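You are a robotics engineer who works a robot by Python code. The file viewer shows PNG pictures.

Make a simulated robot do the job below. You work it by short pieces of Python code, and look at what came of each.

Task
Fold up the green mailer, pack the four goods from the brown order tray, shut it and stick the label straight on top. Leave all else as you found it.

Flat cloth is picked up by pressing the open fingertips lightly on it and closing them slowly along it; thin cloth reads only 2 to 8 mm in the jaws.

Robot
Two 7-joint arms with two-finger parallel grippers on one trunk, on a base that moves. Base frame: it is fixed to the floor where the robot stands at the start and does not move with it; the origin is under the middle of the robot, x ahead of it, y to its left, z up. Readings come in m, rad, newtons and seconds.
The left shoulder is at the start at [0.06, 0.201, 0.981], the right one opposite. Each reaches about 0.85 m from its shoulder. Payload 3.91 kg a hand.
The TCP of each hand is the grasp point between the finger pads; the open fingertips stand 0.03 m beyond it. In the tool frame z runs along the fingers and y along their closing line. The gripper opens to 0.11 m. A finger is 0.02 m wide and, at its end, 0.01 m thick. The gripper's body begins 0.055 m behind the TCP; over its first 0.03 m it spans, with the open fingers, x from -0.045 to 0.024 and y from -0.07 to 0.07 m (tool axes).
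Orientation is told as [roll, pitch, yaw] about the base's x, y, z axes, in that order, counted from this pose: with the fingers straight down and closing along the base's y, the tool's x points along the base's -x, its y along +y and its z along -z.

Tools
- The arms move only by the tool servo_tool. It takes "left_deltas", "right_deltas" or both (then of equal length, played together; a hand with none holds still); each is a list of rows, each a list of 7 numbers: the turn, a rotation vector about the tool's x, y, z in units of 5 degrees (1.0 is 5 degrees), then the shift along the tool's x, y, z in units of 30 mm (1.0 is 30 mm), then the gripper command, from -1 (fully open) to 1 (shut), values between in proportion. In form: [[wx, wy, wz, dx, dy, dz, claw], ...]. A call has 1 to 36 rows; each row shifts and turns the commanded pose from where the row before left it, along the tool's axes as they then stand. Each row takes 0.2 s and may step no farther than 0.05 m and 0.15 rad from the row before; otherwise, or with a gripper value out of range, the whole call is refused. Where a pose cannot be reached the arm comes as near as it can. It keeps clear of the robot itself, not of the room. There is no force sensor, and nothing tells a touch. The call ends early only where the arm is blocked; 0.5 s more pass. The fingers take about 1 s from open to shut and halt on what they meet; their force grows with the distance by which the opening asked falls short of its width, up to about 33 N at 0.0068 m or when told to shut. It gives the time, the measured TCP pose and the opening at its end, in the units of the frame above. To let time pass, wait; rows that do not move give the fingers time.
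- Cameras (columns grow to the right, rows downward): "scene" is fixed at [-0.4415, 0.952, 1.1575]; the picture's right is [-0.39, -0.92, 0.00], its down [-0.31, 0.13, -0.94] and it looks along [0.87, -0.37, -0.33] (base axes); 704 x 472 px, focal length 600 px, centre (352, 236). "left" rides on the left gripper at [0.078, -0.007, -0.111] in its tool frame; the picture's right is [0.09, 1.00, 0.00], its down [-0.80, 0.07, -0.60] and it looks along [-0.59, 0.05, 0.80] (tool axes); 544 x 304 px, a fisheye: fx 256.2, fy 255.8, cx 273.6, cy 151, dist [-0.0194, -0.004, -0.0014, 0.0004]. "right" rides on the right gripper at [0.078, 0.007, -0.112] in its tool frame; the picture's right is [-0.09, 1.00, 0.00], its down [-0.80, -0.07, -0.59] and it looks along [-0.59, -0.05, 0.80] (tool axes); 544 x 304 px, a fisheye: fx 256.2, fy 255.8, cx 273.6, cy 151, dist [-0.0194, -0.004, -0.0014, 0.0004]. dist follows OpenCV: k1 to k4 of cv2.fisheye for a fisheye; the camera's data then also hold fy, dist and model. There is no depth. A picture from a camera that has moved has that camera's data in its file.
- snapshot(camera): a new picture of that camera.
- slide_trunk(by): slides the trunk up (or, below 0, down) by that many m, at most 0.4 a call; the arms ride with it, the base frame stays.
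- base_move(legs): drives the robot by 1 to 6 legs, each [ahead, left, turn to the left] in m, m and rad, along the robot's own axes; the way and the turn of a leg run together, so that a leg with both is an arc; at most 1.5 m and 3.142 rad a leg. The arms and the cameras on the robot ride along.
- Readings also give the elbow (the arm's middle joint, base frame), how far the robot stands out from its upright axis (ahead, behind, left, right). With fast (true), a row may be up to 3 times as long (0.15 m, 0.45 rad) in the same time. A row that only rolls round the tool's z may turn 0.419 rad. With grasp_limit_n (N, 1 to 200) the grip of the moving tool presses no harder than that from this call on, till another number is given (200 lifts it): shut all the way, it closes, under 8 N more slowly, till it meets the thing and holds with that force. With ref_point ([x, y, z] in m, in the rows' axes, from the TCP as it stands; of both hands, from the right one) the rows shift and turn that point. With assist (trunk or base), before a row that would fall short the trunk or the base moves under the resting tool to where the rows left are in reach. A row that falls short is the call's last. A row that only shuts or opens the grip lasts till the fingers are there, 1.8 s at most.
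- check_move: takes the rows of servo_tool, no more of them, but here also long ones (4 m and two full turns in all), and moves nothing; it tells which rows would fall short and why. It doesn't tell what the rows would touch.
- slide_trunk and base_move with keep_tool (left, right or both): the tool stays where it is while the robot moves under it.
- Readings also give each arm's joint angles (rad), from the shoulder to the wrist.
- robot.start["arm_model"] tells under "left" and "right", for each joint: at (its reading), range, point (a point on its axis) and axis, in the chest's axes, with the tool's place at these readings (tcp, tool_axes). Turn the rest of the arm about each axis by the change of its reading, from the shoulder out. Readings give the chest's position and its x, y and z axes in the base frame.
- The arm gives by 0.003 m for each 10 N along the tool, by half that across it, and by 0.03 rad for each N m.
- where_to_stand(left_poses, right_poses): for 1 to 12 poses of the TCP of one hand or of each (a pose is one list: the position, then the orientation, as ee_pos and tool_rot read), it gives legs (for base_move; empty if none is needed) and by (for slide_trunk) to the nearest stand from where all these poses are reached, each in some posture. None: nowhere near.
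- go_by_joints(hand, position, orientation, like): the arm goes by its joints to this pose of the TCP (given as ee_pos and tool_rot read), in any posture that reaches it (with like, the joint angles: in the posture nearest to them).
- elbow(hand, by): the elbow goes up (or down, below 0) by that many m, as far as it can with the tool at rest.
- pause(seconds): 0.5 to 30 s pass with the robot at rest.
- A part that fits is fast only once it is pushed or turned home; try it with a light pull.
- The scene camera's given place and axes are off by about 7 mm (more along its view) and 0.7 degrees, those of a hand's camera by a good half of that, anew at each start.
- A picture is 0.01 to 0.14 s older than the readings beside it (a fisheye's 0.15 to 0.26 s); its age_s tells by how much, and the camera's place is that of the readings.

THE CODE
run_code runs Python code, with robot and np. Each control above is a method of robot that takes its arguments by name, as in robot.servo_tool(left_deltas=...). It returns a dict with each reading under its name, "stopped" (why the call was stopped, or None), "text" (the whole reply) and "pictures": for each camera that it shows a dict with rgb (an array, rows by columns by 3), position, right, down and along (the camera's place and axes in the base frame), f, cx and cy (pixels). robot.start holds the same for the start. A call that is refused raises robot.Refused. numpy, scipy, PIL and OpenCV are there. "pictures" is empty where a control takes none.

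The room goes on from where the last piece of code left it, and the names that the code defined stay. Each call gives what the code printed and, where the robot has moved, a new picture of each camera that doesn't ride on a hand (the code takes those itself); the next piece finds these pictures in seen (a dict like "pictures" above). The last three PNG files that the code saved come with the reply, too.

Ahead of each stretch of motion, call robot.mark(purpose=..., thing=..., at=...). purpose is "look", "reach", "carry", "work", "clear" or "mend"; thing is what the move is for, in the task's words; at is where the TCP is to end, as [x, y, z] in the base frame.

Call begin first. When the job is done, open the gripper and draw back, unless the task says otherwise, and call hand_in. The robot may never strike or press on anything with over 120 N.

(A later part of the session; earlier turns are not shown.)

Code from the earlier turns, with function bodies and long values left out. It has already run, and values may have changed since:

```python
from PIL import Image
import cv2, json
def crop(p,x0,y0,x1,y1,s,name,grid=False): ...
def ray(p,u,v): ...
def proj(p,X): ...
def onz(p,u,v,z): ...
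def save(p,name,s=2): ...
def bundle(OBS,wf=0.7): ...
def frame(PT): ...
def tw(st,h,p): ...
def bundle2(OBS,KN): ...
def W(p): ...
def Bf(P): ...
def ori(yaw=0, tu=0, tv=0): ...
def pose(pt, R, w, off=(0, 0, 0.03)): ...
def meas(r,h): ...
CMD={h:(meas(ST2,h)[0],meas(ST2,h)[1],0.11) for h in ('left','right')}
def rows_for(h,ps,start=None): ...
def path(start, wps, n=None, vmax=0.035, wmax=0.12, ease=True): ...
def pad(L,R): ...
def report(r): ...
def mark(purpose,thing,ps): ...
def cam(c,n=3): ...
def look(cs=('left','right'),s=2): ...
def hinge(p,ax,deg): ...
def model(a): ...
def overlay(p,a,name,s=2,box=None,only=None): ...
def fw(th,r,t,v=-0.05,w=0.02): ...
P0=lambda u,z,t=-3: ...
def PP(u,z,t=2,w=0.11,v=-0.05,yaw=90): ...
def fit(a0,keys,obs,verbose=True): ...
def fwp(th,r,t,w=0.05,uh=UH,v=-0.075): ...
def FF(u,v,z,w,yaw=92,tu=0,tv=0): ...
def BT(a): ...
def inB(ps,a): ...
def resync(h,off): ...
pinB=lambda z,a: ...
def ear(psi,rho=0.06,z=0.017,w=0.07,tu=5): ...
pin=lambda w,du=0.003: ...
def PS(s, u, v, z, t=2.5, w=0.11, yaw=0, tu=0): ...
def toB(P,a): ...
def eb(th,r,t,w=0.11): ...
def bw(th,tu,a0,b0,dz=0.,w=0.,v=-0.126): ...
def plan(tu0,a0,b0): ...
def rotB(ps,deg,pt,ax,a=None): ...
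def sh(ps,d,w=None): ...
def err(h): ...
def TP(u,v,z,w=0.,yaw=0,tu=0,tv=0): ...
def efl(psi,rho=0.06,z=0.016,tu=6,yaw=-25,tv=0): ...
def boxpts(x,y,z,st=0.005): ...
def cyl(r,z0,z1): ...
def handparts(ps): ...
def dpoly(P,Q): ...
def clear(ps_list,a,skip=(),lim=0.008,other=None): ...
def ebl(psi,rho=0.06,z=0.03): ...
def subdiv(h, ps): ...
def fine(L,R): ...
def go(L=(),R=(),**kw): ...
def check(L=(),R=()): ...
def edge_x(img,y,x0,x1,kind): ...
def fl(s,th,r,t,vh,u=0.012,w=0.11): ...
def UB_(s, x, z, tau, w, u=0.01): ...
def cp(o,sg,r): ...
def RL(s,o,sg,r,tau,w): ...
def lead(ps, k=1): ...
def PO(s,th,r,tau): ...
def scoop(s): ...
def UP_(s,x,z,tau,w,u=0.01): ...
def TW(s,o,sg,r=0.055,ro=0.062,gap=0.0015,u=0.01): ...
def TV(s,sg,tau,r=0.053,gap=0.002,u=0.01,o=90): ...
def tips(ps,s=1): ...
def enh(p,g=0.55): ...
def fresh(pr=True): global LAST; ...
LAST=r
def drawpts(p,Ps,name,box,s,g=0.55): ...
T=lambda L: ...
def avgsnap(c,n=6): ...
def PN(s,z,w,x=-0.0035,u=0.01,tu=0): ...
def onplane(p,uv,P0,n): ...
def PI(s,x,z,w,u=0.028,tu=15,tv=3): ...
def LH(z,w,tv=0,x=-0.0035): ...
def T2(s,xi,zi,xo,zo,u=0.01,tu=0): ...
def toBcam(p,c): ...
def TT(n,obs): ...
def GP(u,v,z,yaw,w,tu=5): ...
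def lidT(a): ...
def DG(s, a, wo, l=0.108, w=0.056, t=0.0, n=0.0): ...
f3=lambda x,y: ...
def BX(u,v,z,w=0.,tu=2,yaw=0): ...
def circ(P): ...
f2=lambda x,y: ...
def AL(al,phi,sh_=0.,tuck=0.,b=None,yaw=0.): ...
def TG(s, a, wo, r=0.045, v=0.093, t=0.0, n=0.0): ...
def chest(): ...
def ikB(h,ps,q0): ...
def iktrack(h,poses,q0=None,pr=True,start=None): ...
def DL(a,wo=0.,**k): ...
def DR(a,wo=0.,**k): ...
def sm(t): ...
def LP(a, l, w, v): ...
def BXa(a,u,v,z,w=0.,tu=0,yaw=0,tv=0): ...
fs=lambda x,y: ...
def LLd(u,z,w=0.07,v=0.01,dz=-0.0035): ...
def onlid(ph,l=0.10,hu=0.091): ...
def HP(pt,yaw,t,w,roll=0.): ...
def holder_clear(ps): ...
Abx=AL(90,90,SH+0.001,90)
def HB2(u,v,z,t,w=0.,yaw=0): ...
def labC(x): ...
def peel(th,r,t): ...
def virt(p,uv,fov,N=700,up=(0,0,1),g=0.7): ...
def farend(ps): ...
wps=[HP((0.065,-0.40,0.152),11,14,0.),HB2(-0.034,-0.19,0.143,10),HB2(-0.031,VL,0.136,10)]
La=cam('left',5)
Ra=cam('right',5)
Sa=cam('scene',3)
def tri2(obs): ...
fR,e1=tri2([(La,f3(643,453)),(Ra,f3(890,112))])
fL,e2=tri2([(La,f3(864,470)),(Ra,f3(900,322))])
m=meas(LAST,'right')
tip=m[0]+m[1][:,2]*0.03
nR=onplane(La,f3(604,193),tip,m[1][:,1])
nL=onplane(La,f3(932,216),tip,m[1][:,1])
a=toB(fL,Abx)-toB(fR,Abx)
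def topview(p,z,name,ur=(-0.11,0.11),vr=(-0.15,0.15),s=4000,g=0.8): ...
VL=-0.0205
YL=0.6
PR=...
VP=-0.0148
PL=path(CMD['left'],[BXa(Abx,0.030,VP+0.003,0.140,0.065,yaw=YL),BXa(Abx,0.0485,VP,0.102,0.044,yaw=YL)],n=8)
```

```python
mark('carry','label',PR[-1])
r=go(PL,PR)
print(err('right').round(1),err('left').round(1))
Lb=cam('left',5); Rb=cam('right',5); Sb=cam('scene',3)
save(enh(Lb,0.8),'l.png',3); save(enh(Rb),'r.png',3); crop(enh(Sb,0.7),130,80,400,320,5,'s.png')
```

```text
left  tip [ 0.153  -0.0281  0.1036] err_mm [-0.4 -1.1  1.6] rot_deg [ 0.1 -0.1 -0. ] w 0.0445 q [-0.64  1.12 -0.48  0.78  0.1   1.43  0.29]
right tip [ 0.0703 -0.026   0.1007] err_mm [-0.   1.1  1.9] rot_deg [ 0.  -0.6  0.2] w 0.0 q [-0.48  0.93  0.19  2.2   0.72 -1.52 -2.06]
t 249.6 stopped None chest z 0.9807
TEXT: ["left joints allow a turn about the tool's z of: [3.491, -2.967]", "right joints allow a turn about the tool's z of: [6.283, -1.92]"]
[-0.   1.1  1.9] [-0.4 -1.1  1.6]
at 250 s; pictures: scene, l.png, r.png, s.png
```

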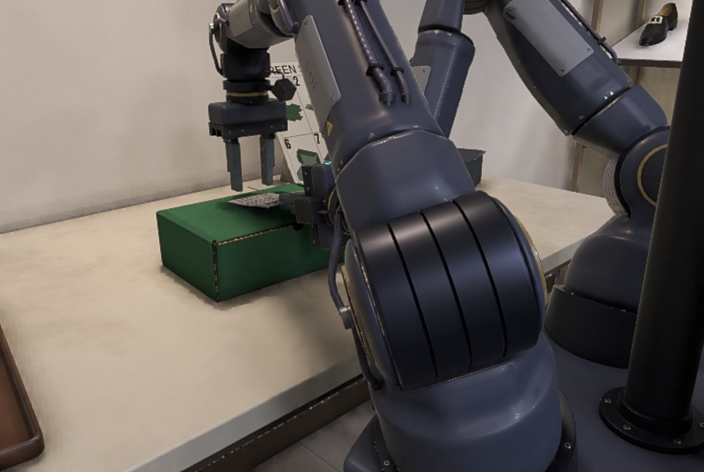

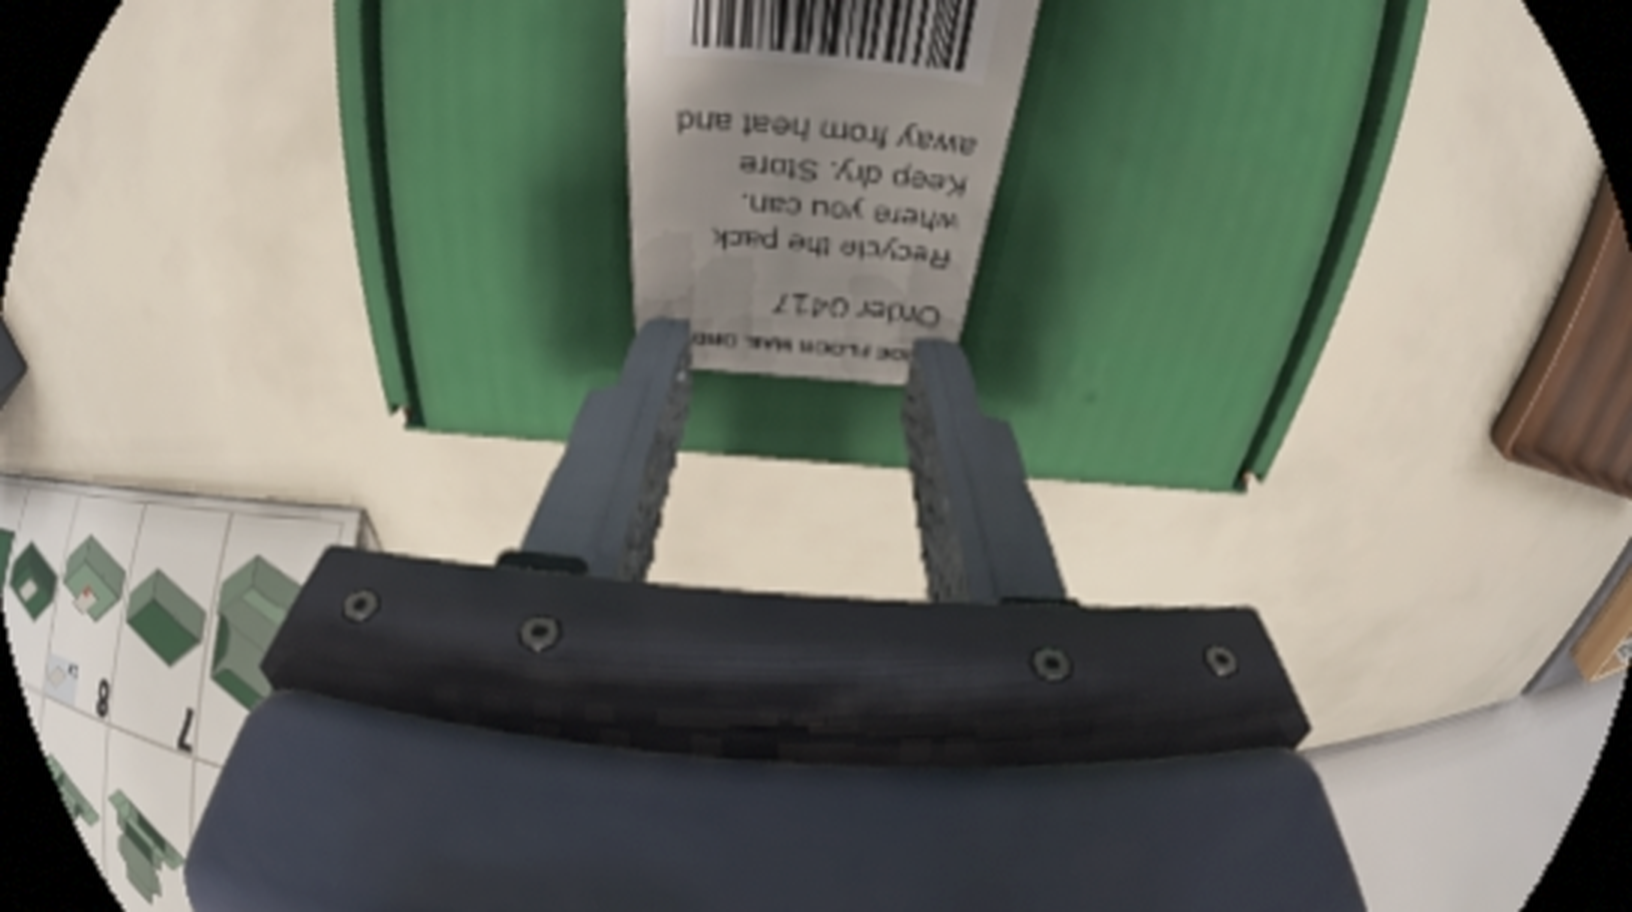

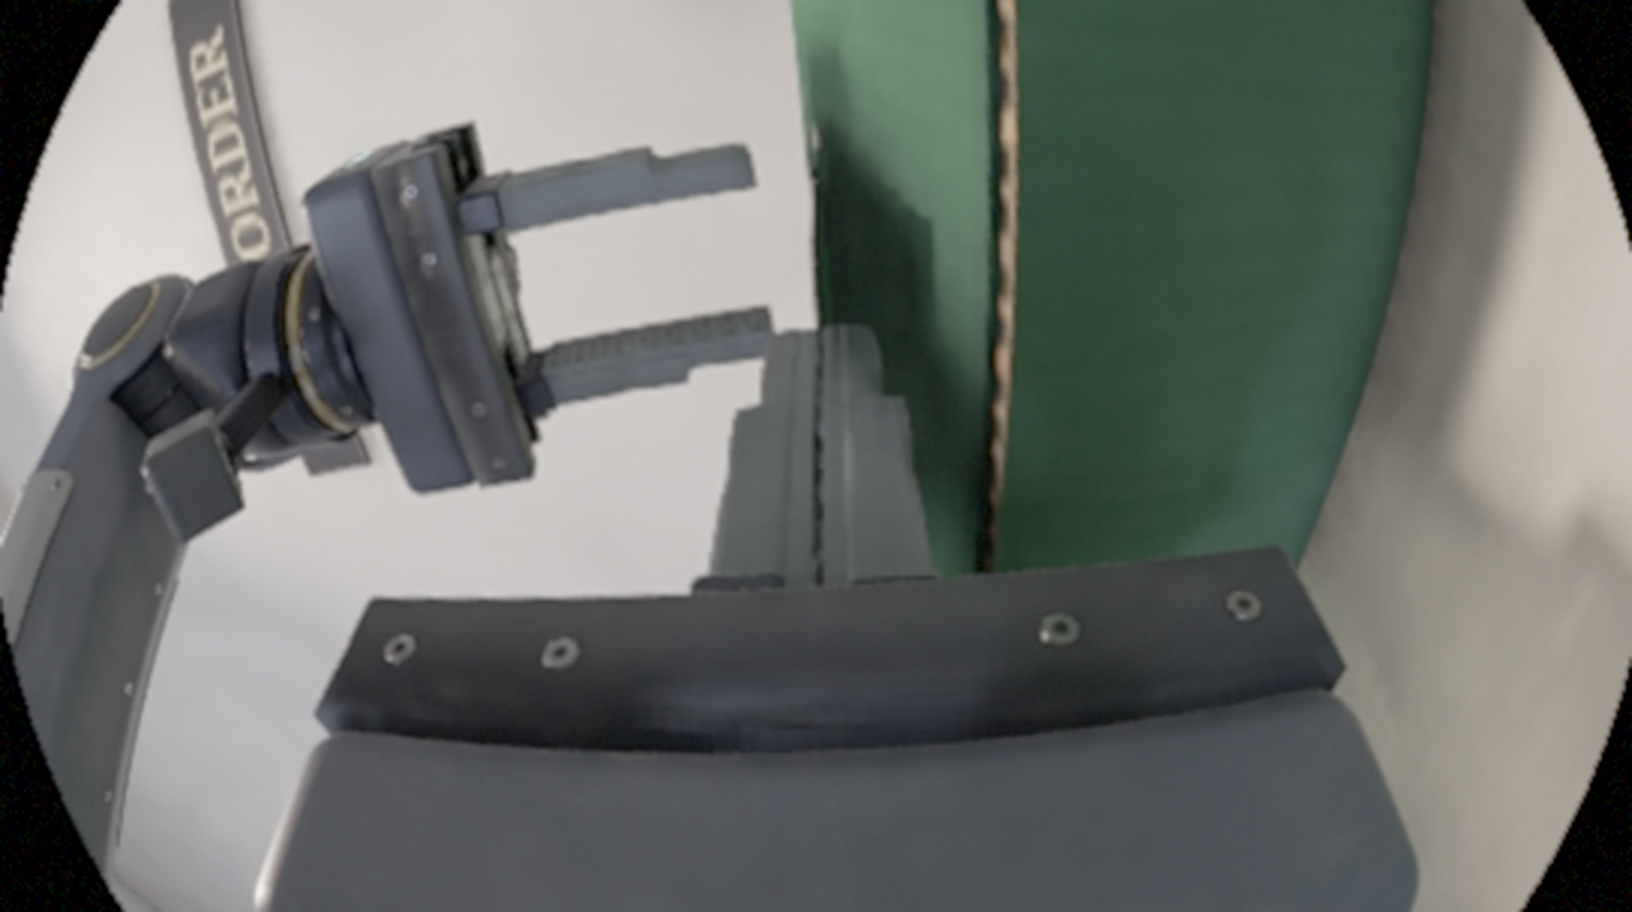

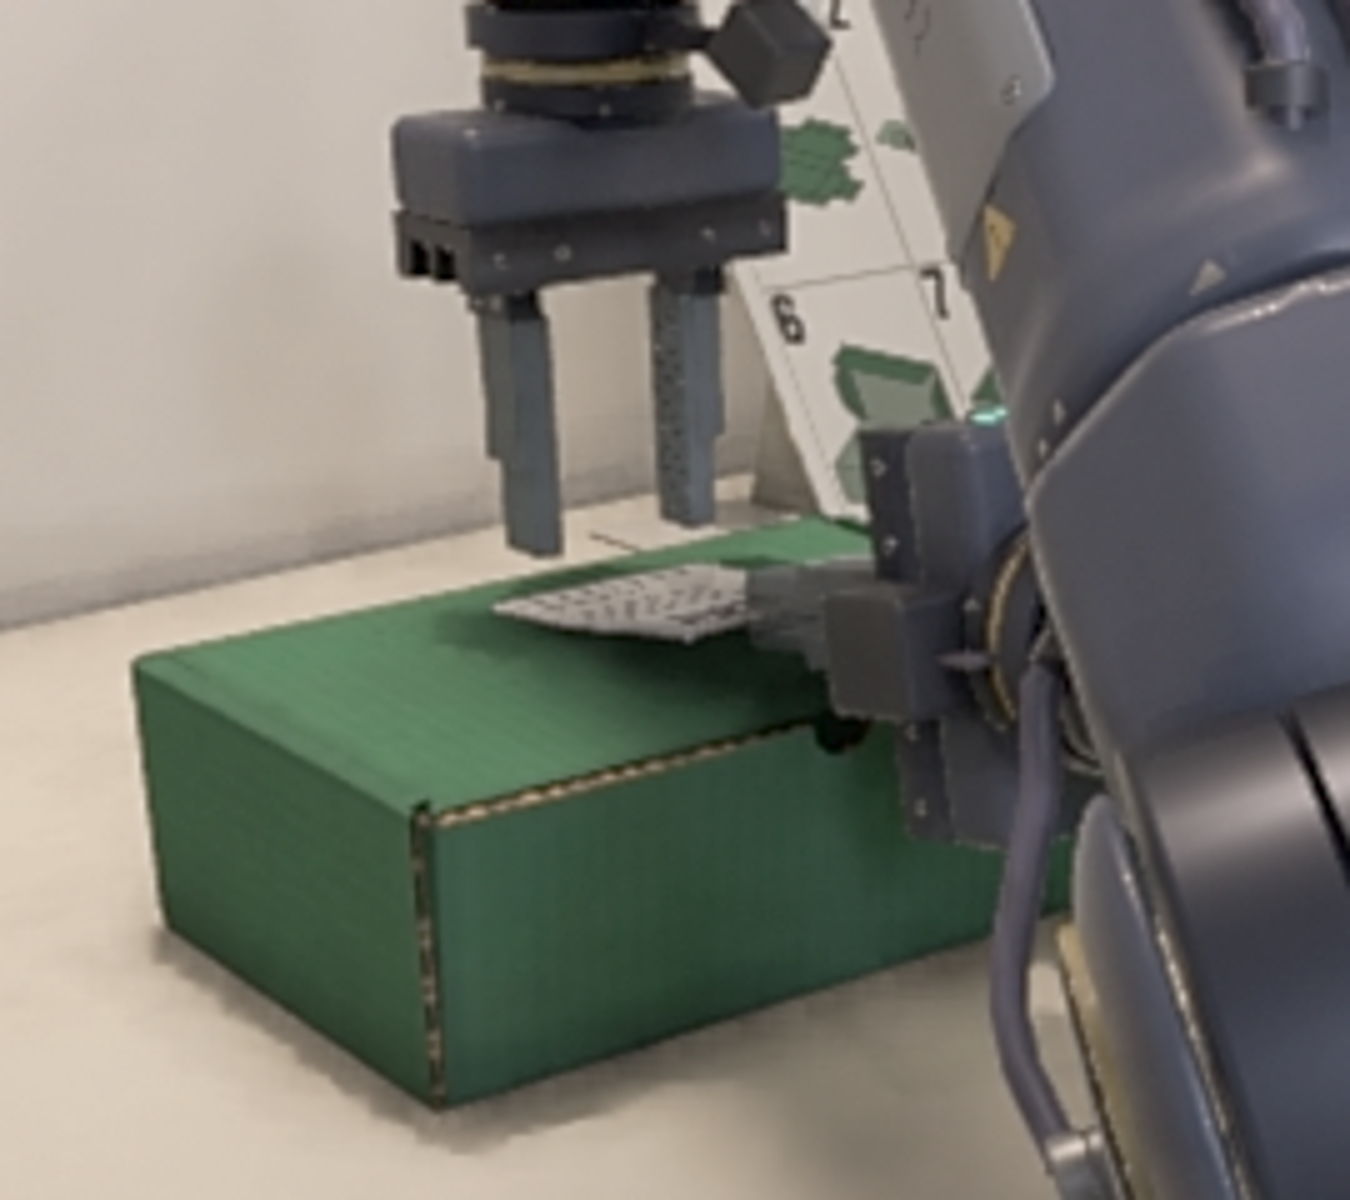

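```python
_=topview(Lb,0.0865,'t.png',ur=(-0.04,0.11),vr=(-0.145,0.145),s=5000)
for nm,uv,z in [('farR',(695,369),0.0868),('farL',(905,386),0.0868),('eR1',(636,328),0.0868),('eR2',(629,170),0.089),('eR3',(625,5),0.095),('eL1',(962,340),0.0868),('eL2',(1000,170),0.089),('eL3',(1040,5),0.095),
                ('back1',(425,428),0.087),('back2',(800,462),0.087),('back3',(1232,490),0.087),('sideR1',(389,410),0.087),('sideR2',(334,5),0.087),('sideL1',(1268,478),0.087),('sideL2',(1427,5),0.087)]:
    print(nm,toB(onz(Lb,*f3(*uv),z),Abx).round(4))
m=meas(LAST,'left'); print(toB(m[0]+m[1][:,2]*0.03,Abx))
m=meas(LAST,'right'); print(toB(m[0]+m[1][:,2]*0.03,Abx))
```

```text
Traceback (most recent call last):
  File "code152", line 2, in <module>
    _=topview(Lb,0.0865,'t.png',ur=(-0.04,0.11),vr=(-0.145,0.145),s=5000)
  File "code149", line 28, in topview
    y=int((ur[1]-u)*s); o[y,:12]=(255,0,0); cv2.putText(o,f'{u*1000:.0f}',(14,y+4),0,0.4,(255,0,0),1)
                        ~^^^^^^^
IndexError: index 1050 is out of bounds for axis 0 with size 750
at 250 s; pictures: none, as the robot has not moved
```

```python
def topview(p,z,name,ur=(-0.11,0.11),vr=(-0.15,0.15),s=4000,g=0.8):
    R_,t_=BT(Abx); U=np.arange(ur[1],ur[0],-1/s); Vv=np.arange(vr[1],vr[0],-1/s); VV,UU=np.meshgrid(Vv,U)
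    zz=z(UU.ravel()) if callable(z) else np.full(UU.size,z)
    X=np.c_[UU.ravel(),VV.ravel(),zz]@R_.T+t_
    mm=proj(p,X).astype(np.float32).reshape(*UU.shape,2); im=cv2.remap(enh(p,g)['rgb'],mm[...,0],mm[...,1],cv2.INTER_CUBIC)
    if name:
        o=im.copy()
        for u in np.arange(-0.10,0.101,0.02):
            y=int((ur[1]-u)*s)
            if 0<=y<o.shape[0]: o[y,:12]=(255,0,0); cv2.putText(o,f'{u*1000:.0f}',(14,y+4),0,0.4,(255,0,0),1)
        for v in np.arange(-0.14,0.141,0.02):
            x=int((vr[1]-v)*s)
            if 0<=x<o.shape[1]: o[:12,x]=(255,0,0); cv2.putText(o,f'{v*1000:.0f}',(x-10,24),0,0.4,(255,0,0),1)
        Image.fromarray(o).save(name)
    return im
_=topview(Lb,0.0865,'t.png',ur=(-0.04,0.11),vr=(-0.145,0.145),s=5000)
for nm,uv,z in [('farR',(695,369),0.0868),('farL',(905,386),0.0868),('eR1',(636,328),0.0868),('eR2',(629,170),0.089),('eR3',(625,5),0.095),('eL1',(962,340),0.0868),('eL2',(1000,170),0.089),('eL3',(1040,5),0.095),
                ('back1',(425,428),0.087),('back2',(800,462),0.087),('back3',(1232,490),0.087),('sideR1',(389,410),0.087),('sideR2',(334,5),0.087),('sideL1',(1268,478),0.087),('sideL2',(1427,5),0.087)]:
    print(nm,toB(onz(Lb,*f3(*uv),z),Abx).round(4))
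m=meas(LAST,'left'); print(toB(m[0]+m[1][:,2]*0.03,Abx))
m=meas(LAST,'right'); print(toB(m[0]+m[1][:,2]*0.03,Abx))
```

```text
farR [ 0.0604 -0.0407  0.0868]
farL [0.0602 0.0098 0.0868]
eR1 [ 0.0504 -0.0549  0.0868]
eR2 [ 0.0114 -0.0559  0.089 ]
eR3 [-0.0245 -0.0564  0.095 ]
eL1 [0.0462 0.0212 0.0868]
eL2 [0.0037 0.0212 0.089 ]
eL3 [-0.0331  0.0215  0.095 ]
back1 [ 0.0845 -0.1169  0.087 ]
back2 [ 0.0855 -0.0133  0.087 ]
back3 [0.0833 0.1144 0.087 ]
sideR1 [ 0.0794 -0.1277  0.087 ]
sideR2 [-0.0298 -0.1282  0.087 ]
sideL1 [0.0778 0.1258 0.087 ]
sideL2 [-0.0673  0.124   0.087 ]
[ 0.0482 -0.0159  0.1036]
[-0.0345 -0.0193  0.1007]
at 250 s; pictures: t.png
```

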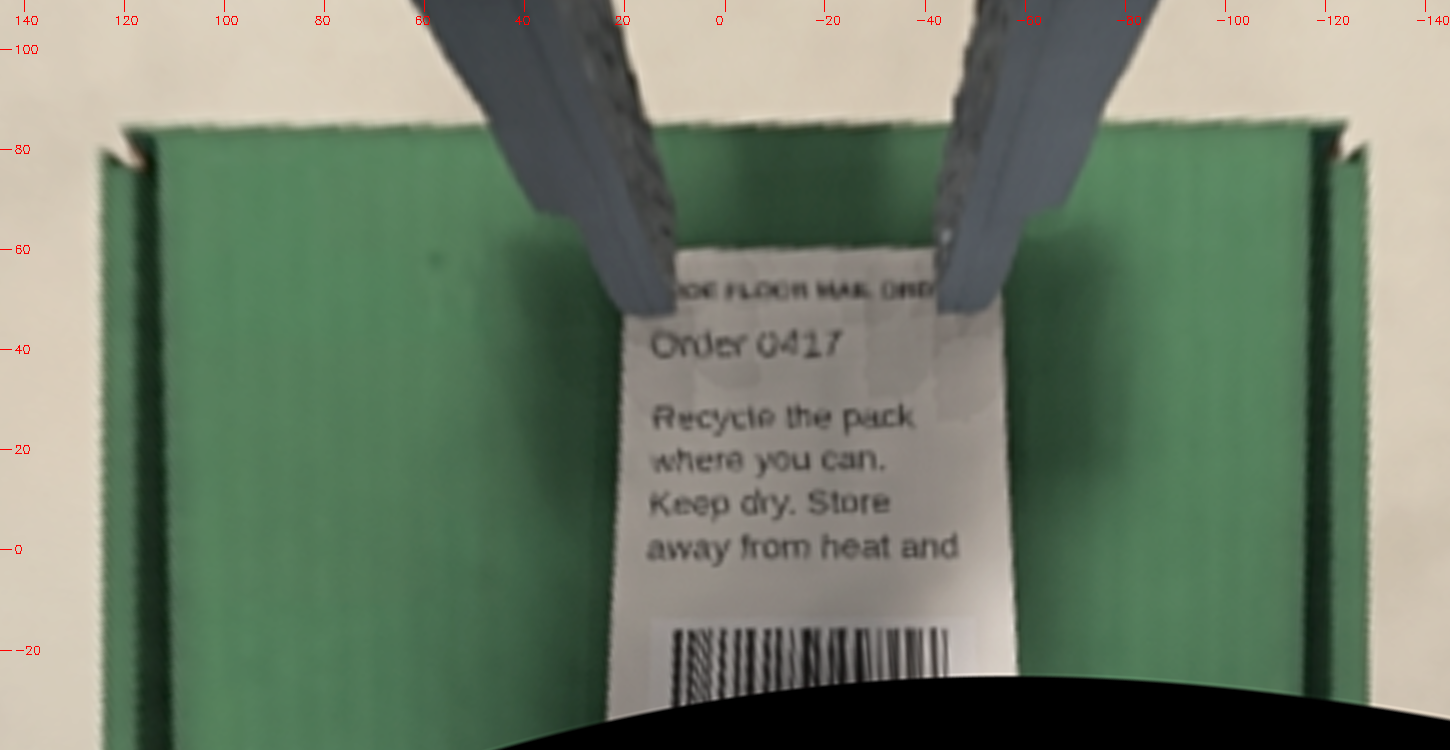

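```python
M=model(Abx)
for k in ['dL','tuck']: print(k,toB(M[k],Abx).round(3).tolist())
PL=path(CMD['left'],[BXa(Abx,0.0485,-0.0158,0.089,0.044,yaw=YL),BXa(Abx,0.0485,-0.0158,0.0828,0.044,yaw=YL)],n=4)
mark('work','label',PL[-1])
r=go(PL,())
print(err('right').round(1),err('left').round(1))
Lc2=cam('left',5); Rc2=cam('right',5); Sc2=cam('scene',3)
save(enh(Lc2,0.8),'l.png',3); save(enh(Rc2),'r.png',3); crop(enh(Sc2,0.7),130,80,400,320,5,'s.png')
```

```text
dL [[0.089, 0.118, 0.086], [0.08, 0.118, 0.061], [0.053, 0.118, 0.032], [0.02, 0.118, 0.012], [-0.04, 0.118, 0.012], [-0.065, 0.118, 0.086]]
tuck [[-0.075, -0.113, 0.086], [-0.075, -0.113, 0.026], [-0.075, -0.108, 0.015], [-0.075, -0.098, 0.011], [-0.075, 0.098, 0.011], [-0.075, 0.108, 0.015], [-0.075, 0.113, 0.026], [-0.075, 0.113, 0.086]]
left  tip [ 0.1522 -0.0297  0.086 ] err_mm [-1.3 -1.7  3.2] rot_deg [ 0.1 -0.2 -0. ] w 0.0443 q [-0.63  1.13 -0.48  0.81  0.1   1.39  0.29]
right tip [ 0.0703 -0.0261  0.1008] err_mm [-0.   1.1  2. ] rot_deg [ 0.  -0.6  0.1] w 0.0 q [-0.48  0.93  0.19  2.2   0.72 -1.52 -2.06]
t 250.7 stopped None chest z 0.9808
TEXT: ["left joints allow a turn about the tool's z of: [3.491, -2.967]"]
[-0.   1.1  2. ] [-1.3 -1.7  3.2]
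at 251 s; pictures: scene, l.png, r.png, s.png
```

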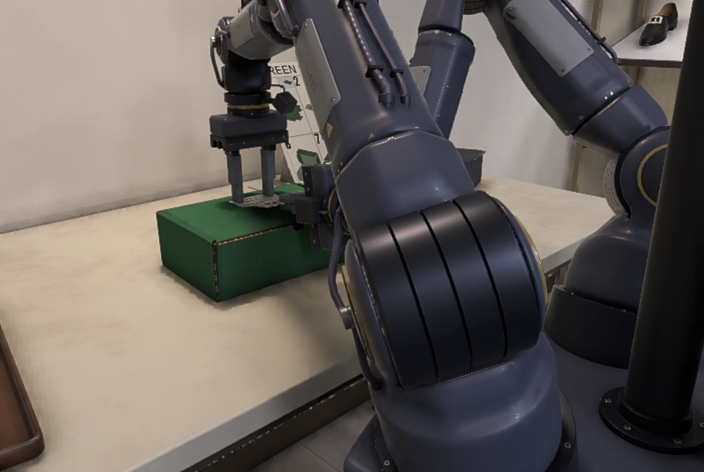

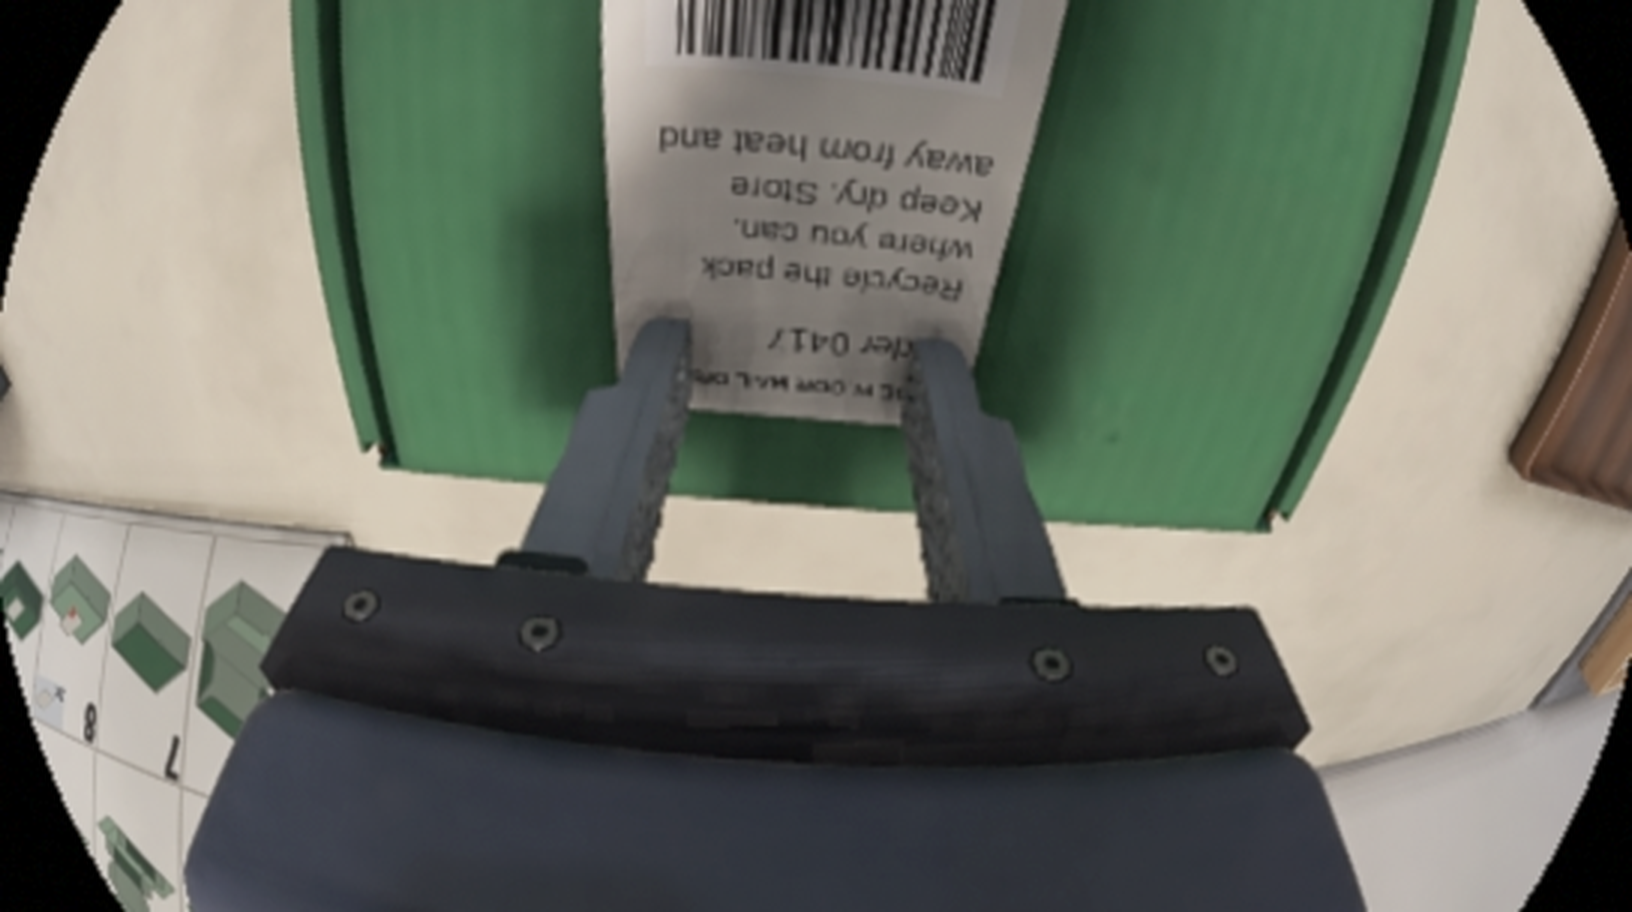

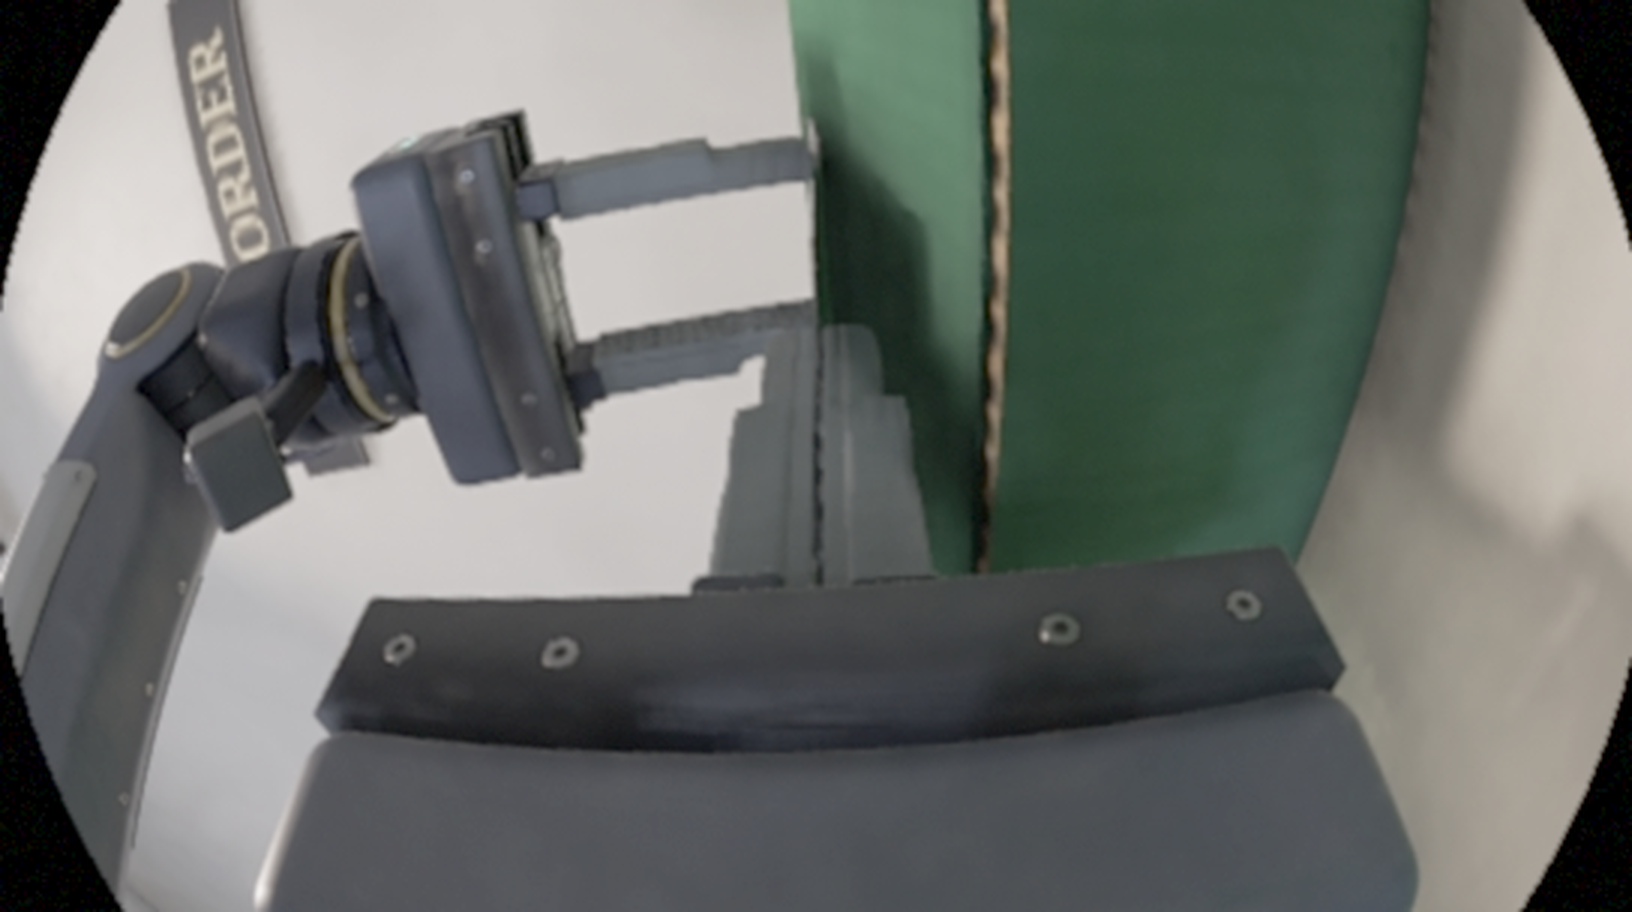

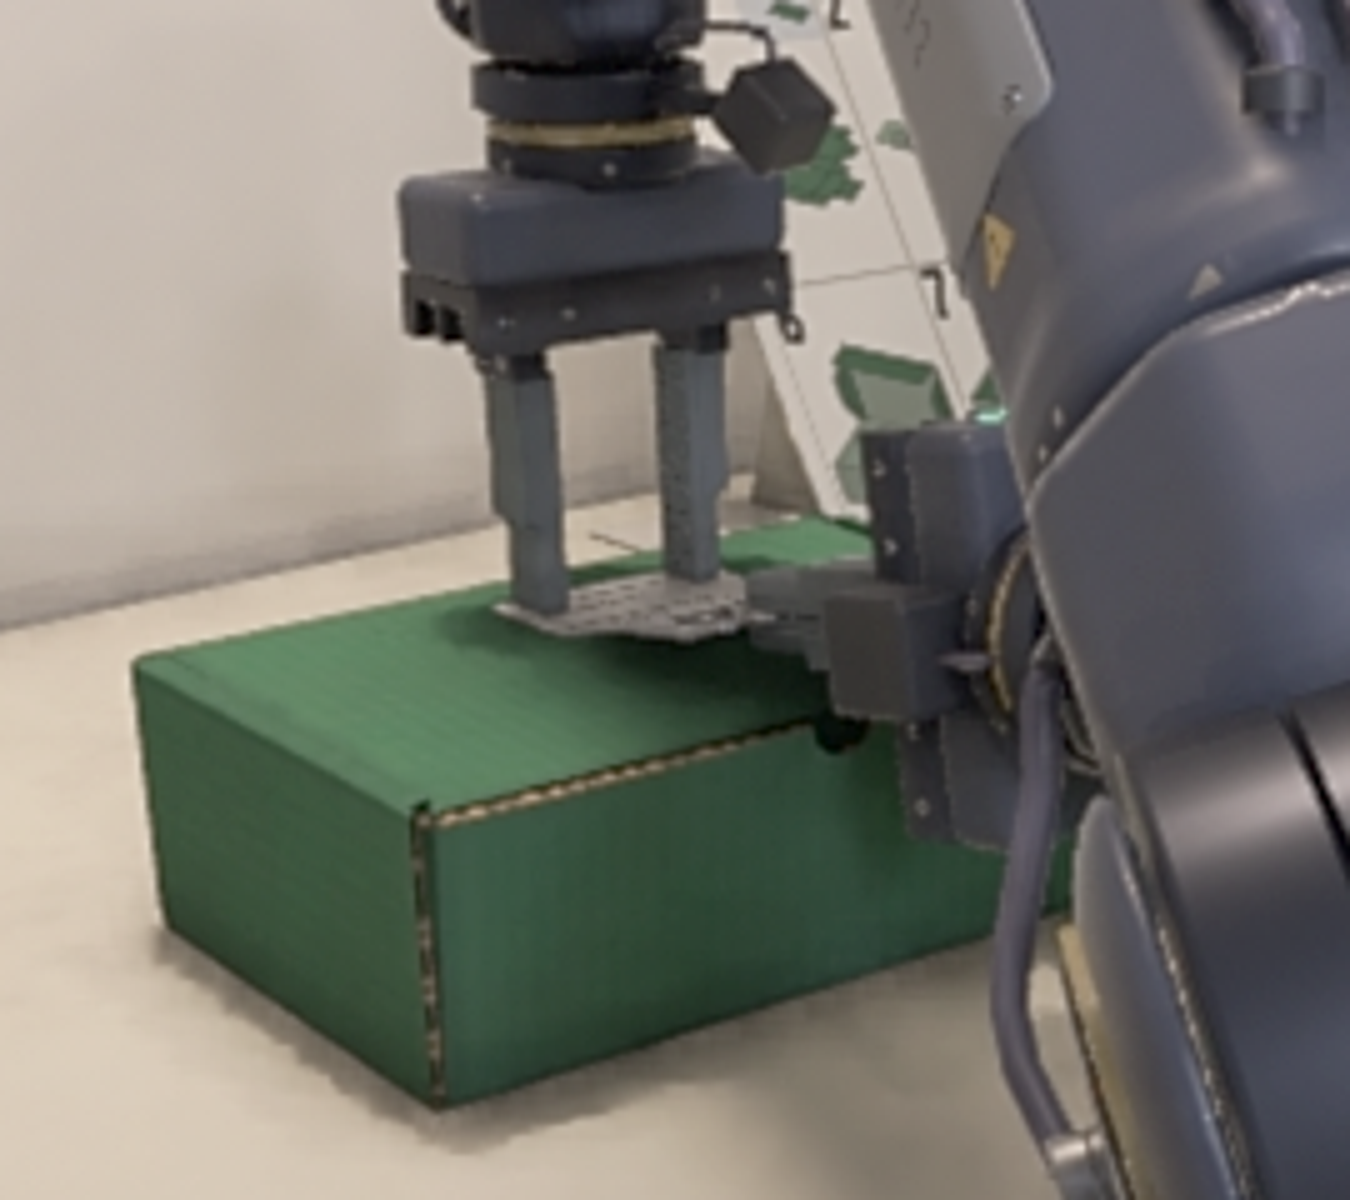

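```python
Lp=BXa(Abx,0.0490,-0.0155,0.0808,0.044,yaw=YL)
Ro=HB2(-0.0345,VL,0.0995,10,0.009,YL)
PR=[Ro,Ro,Ro]+path(Ro,[HB2(-0.052,VL,0.1005,10,0.009,YL),HB2(-0.072,VL,0.103,10,0.009,YL)],n=4)
PL=[Lp]*len(PR)
mark('clear','label',PR[-1])
r=go(PL,PR)
print(err('right').round(1),err('left').round(1))
Ld2=cam('left',5); Rd2=cam('right',5); Sd2=cam('scene',3)
save(enh(Ld2,0.8),'l.png',3); save(enh(Rd2),'r.png',3); crop(enh(Sd2,0.7),130,80,400,320,5,'s.png')
```

```text
left  tip [ 0.1543 -0.0301  0.0858] err_mm [ 0.3 -2.3  5. ] rot_deg [-0.  -0.2 -0.1] w 0.0443 q [-0.63  1.13 -0.48  0.81  0.11  1.39  0.29]
right tip [ 0.0332 -0.0237  0.1041] err_mm [0.3 0.8 0.8] rot_deg [ 0.  -0.6  0.2] w 0.0079 q [-0.54  0.92  0.23  2.28  0.81 -1.61 -2.01]
t 252.4 stopped None chest z 0.9807
TEXT: ["left joints allow a turn about the tool's z of: [3.491, -2.793]", "right joints allow a turn about the tool's z of: [5.585, -1.745]"]
[0.3 0.8 0.8] [ 0.3 -2.3  5. ]
at 252 s; pictures: scene, l.png, r.png, s.png
```

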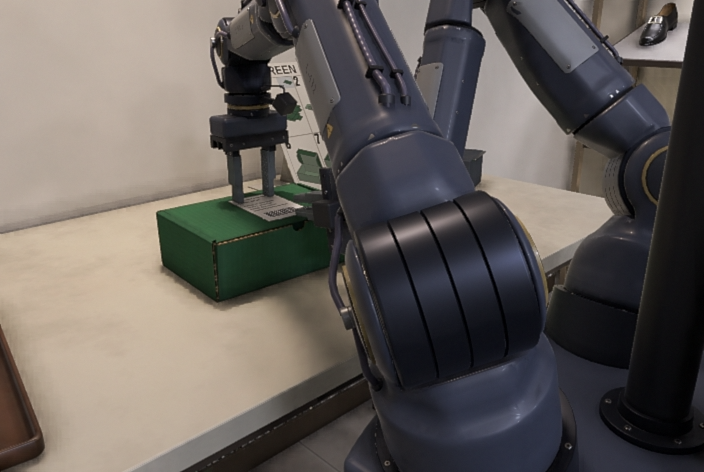

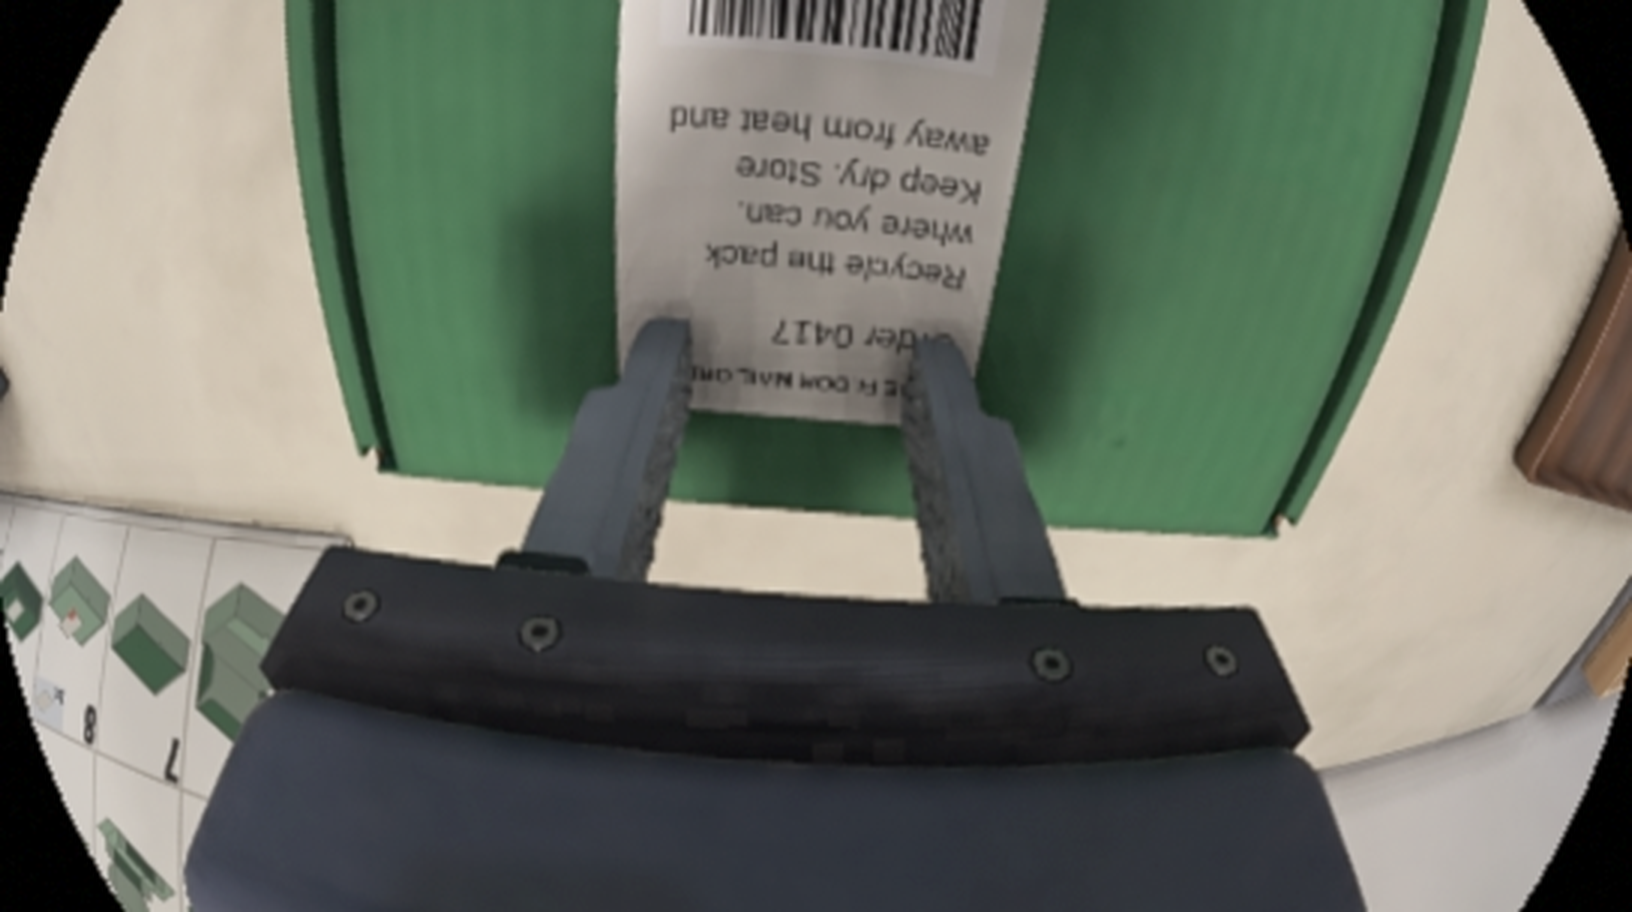

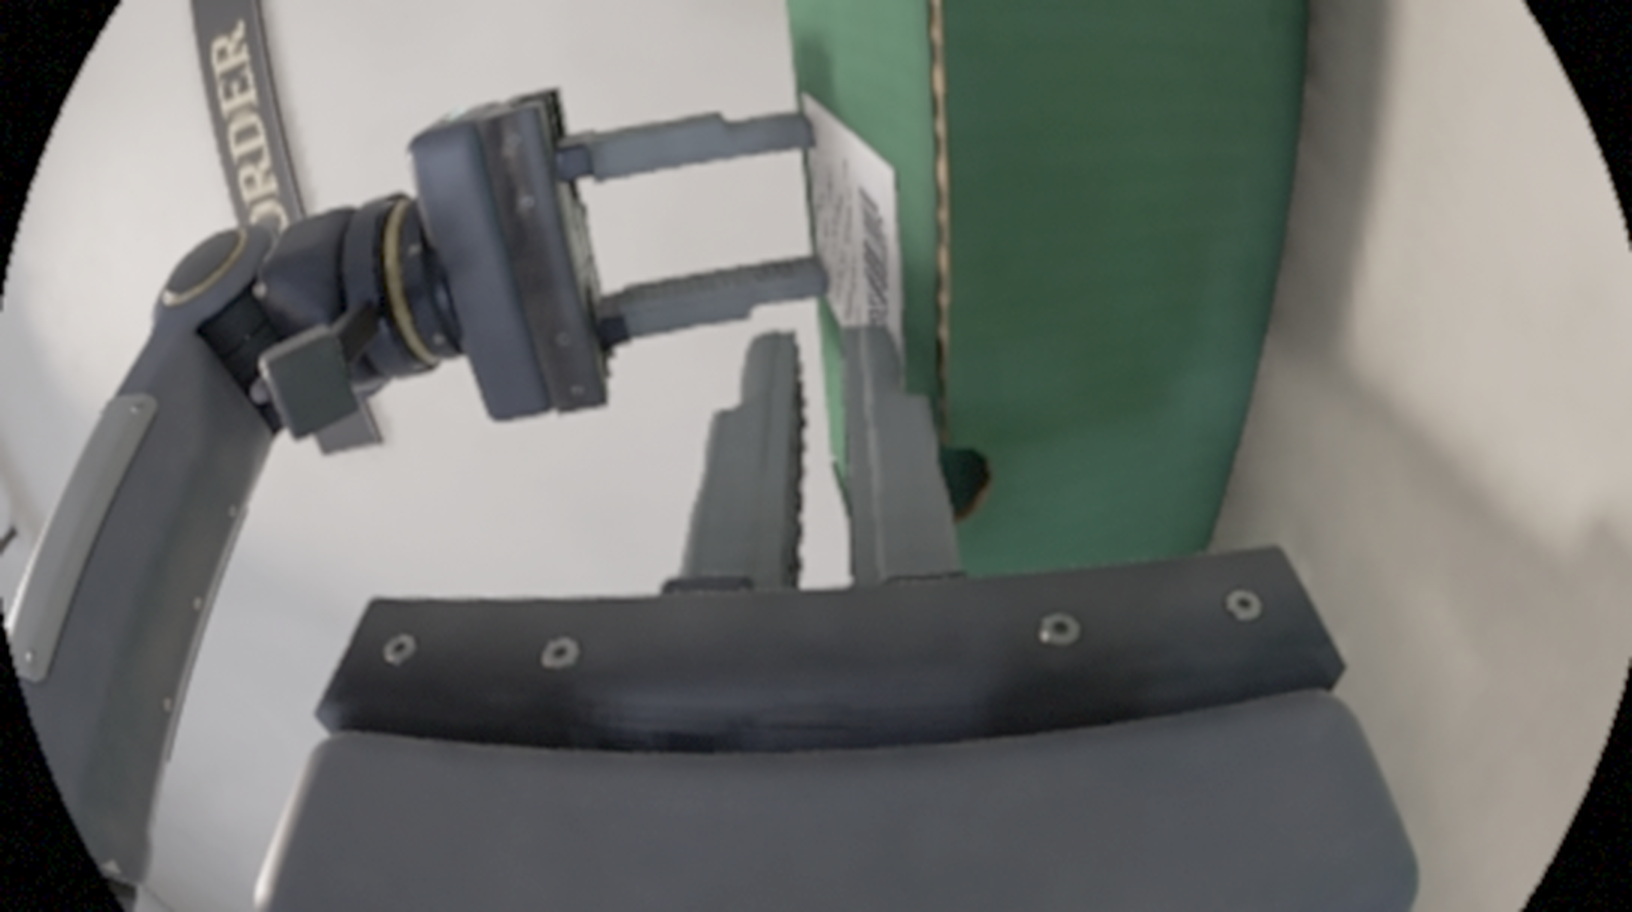

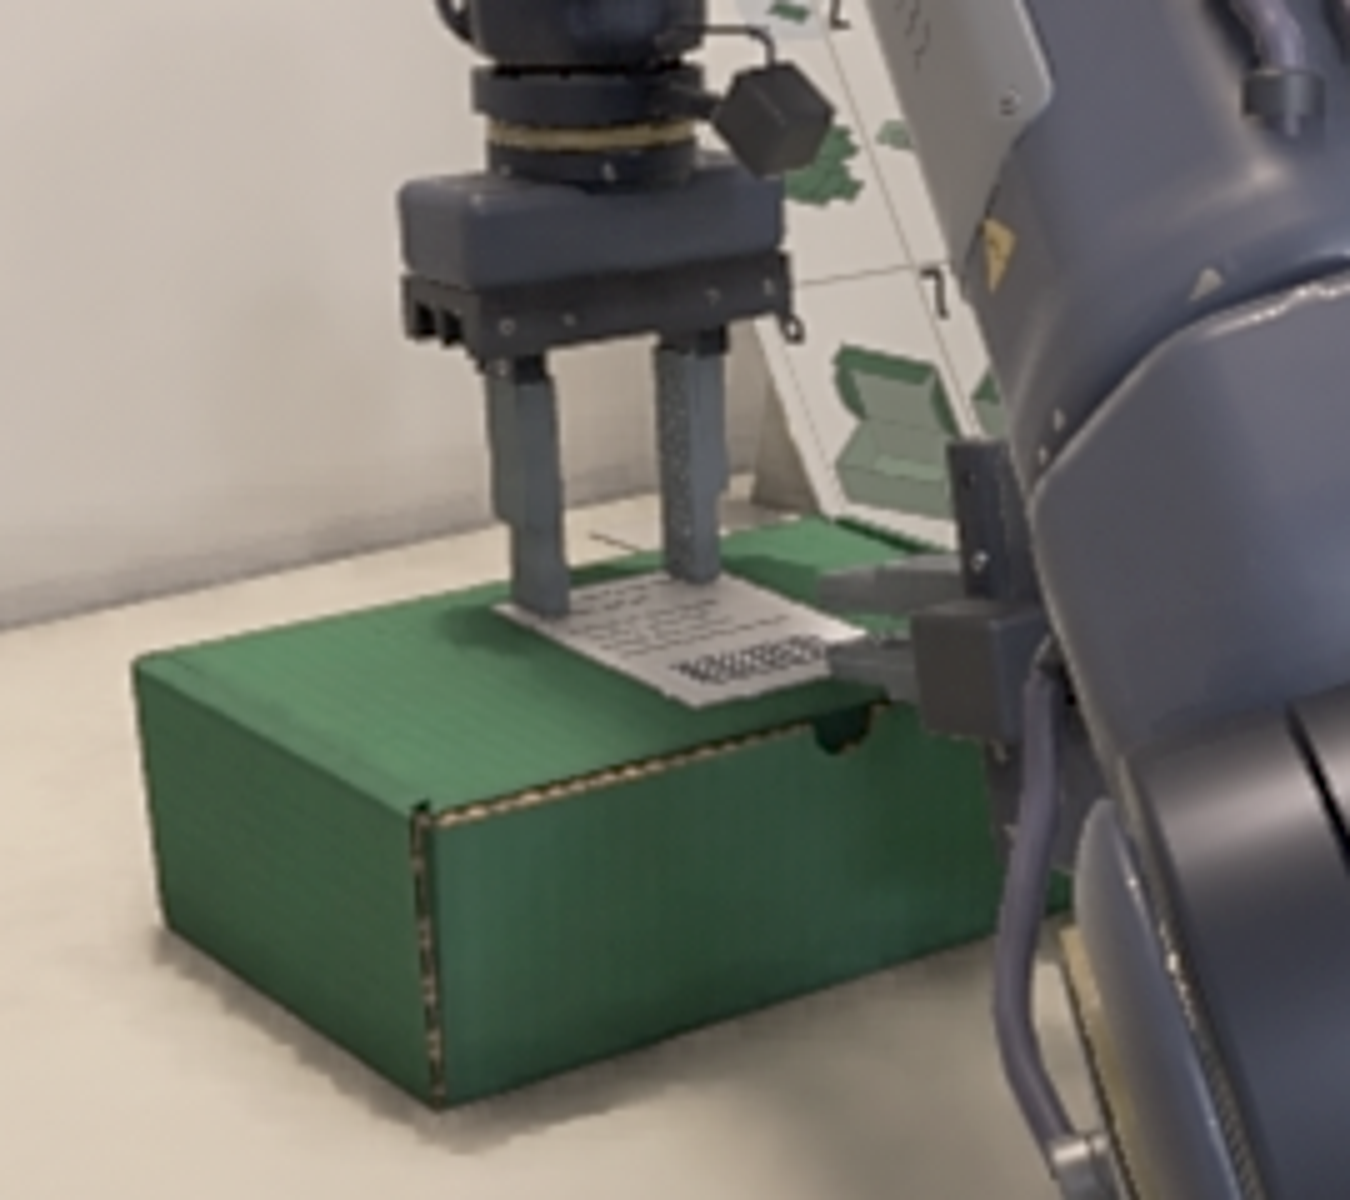

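```python
VC=-0.0158
zl=lambda u:0.086-0.031*(0.049-u)
def smooth(u0,u1,w0,w1=0.052,wc=0.008,pen=0.0036):
    B=lambda u,dz,w:BXa(Abx,u,VC,zl(u)-0.0016+dz,w,yaw=YL)
    return [B(u0,0.004,w0),B(u0+0.3*(u1-u0),0.008,wc),B(u0+0.8*(u1-u0),0.007,wc),B(u1,0.002,wc),B(u1,-pen,wc),B(u1,-pen,(wc+w1)/2),B(u1,-pen,w1),B(u1,-pen,w1)]
PL=smooth(0.049,0.038,0.044)+smooth(0.038,0.011,0.052)
PR=path(CMD['right'],[HB2(-0.092,-0.07,0.125,10,0.015,4),HP((0.005,-0.17,0.150),14,10,0.06),HP((0.0,-0.27,0.165),25,10,0.11)],n=10)
PR=PR+[PR[-1]]*(len(PL)-len(PR))
r=check(PL,PR)
clear(PR,Abx,other=PL,lim=0.006)
```

```text
16 rows: every row is in reach
at 252 s; pictures: scene
```

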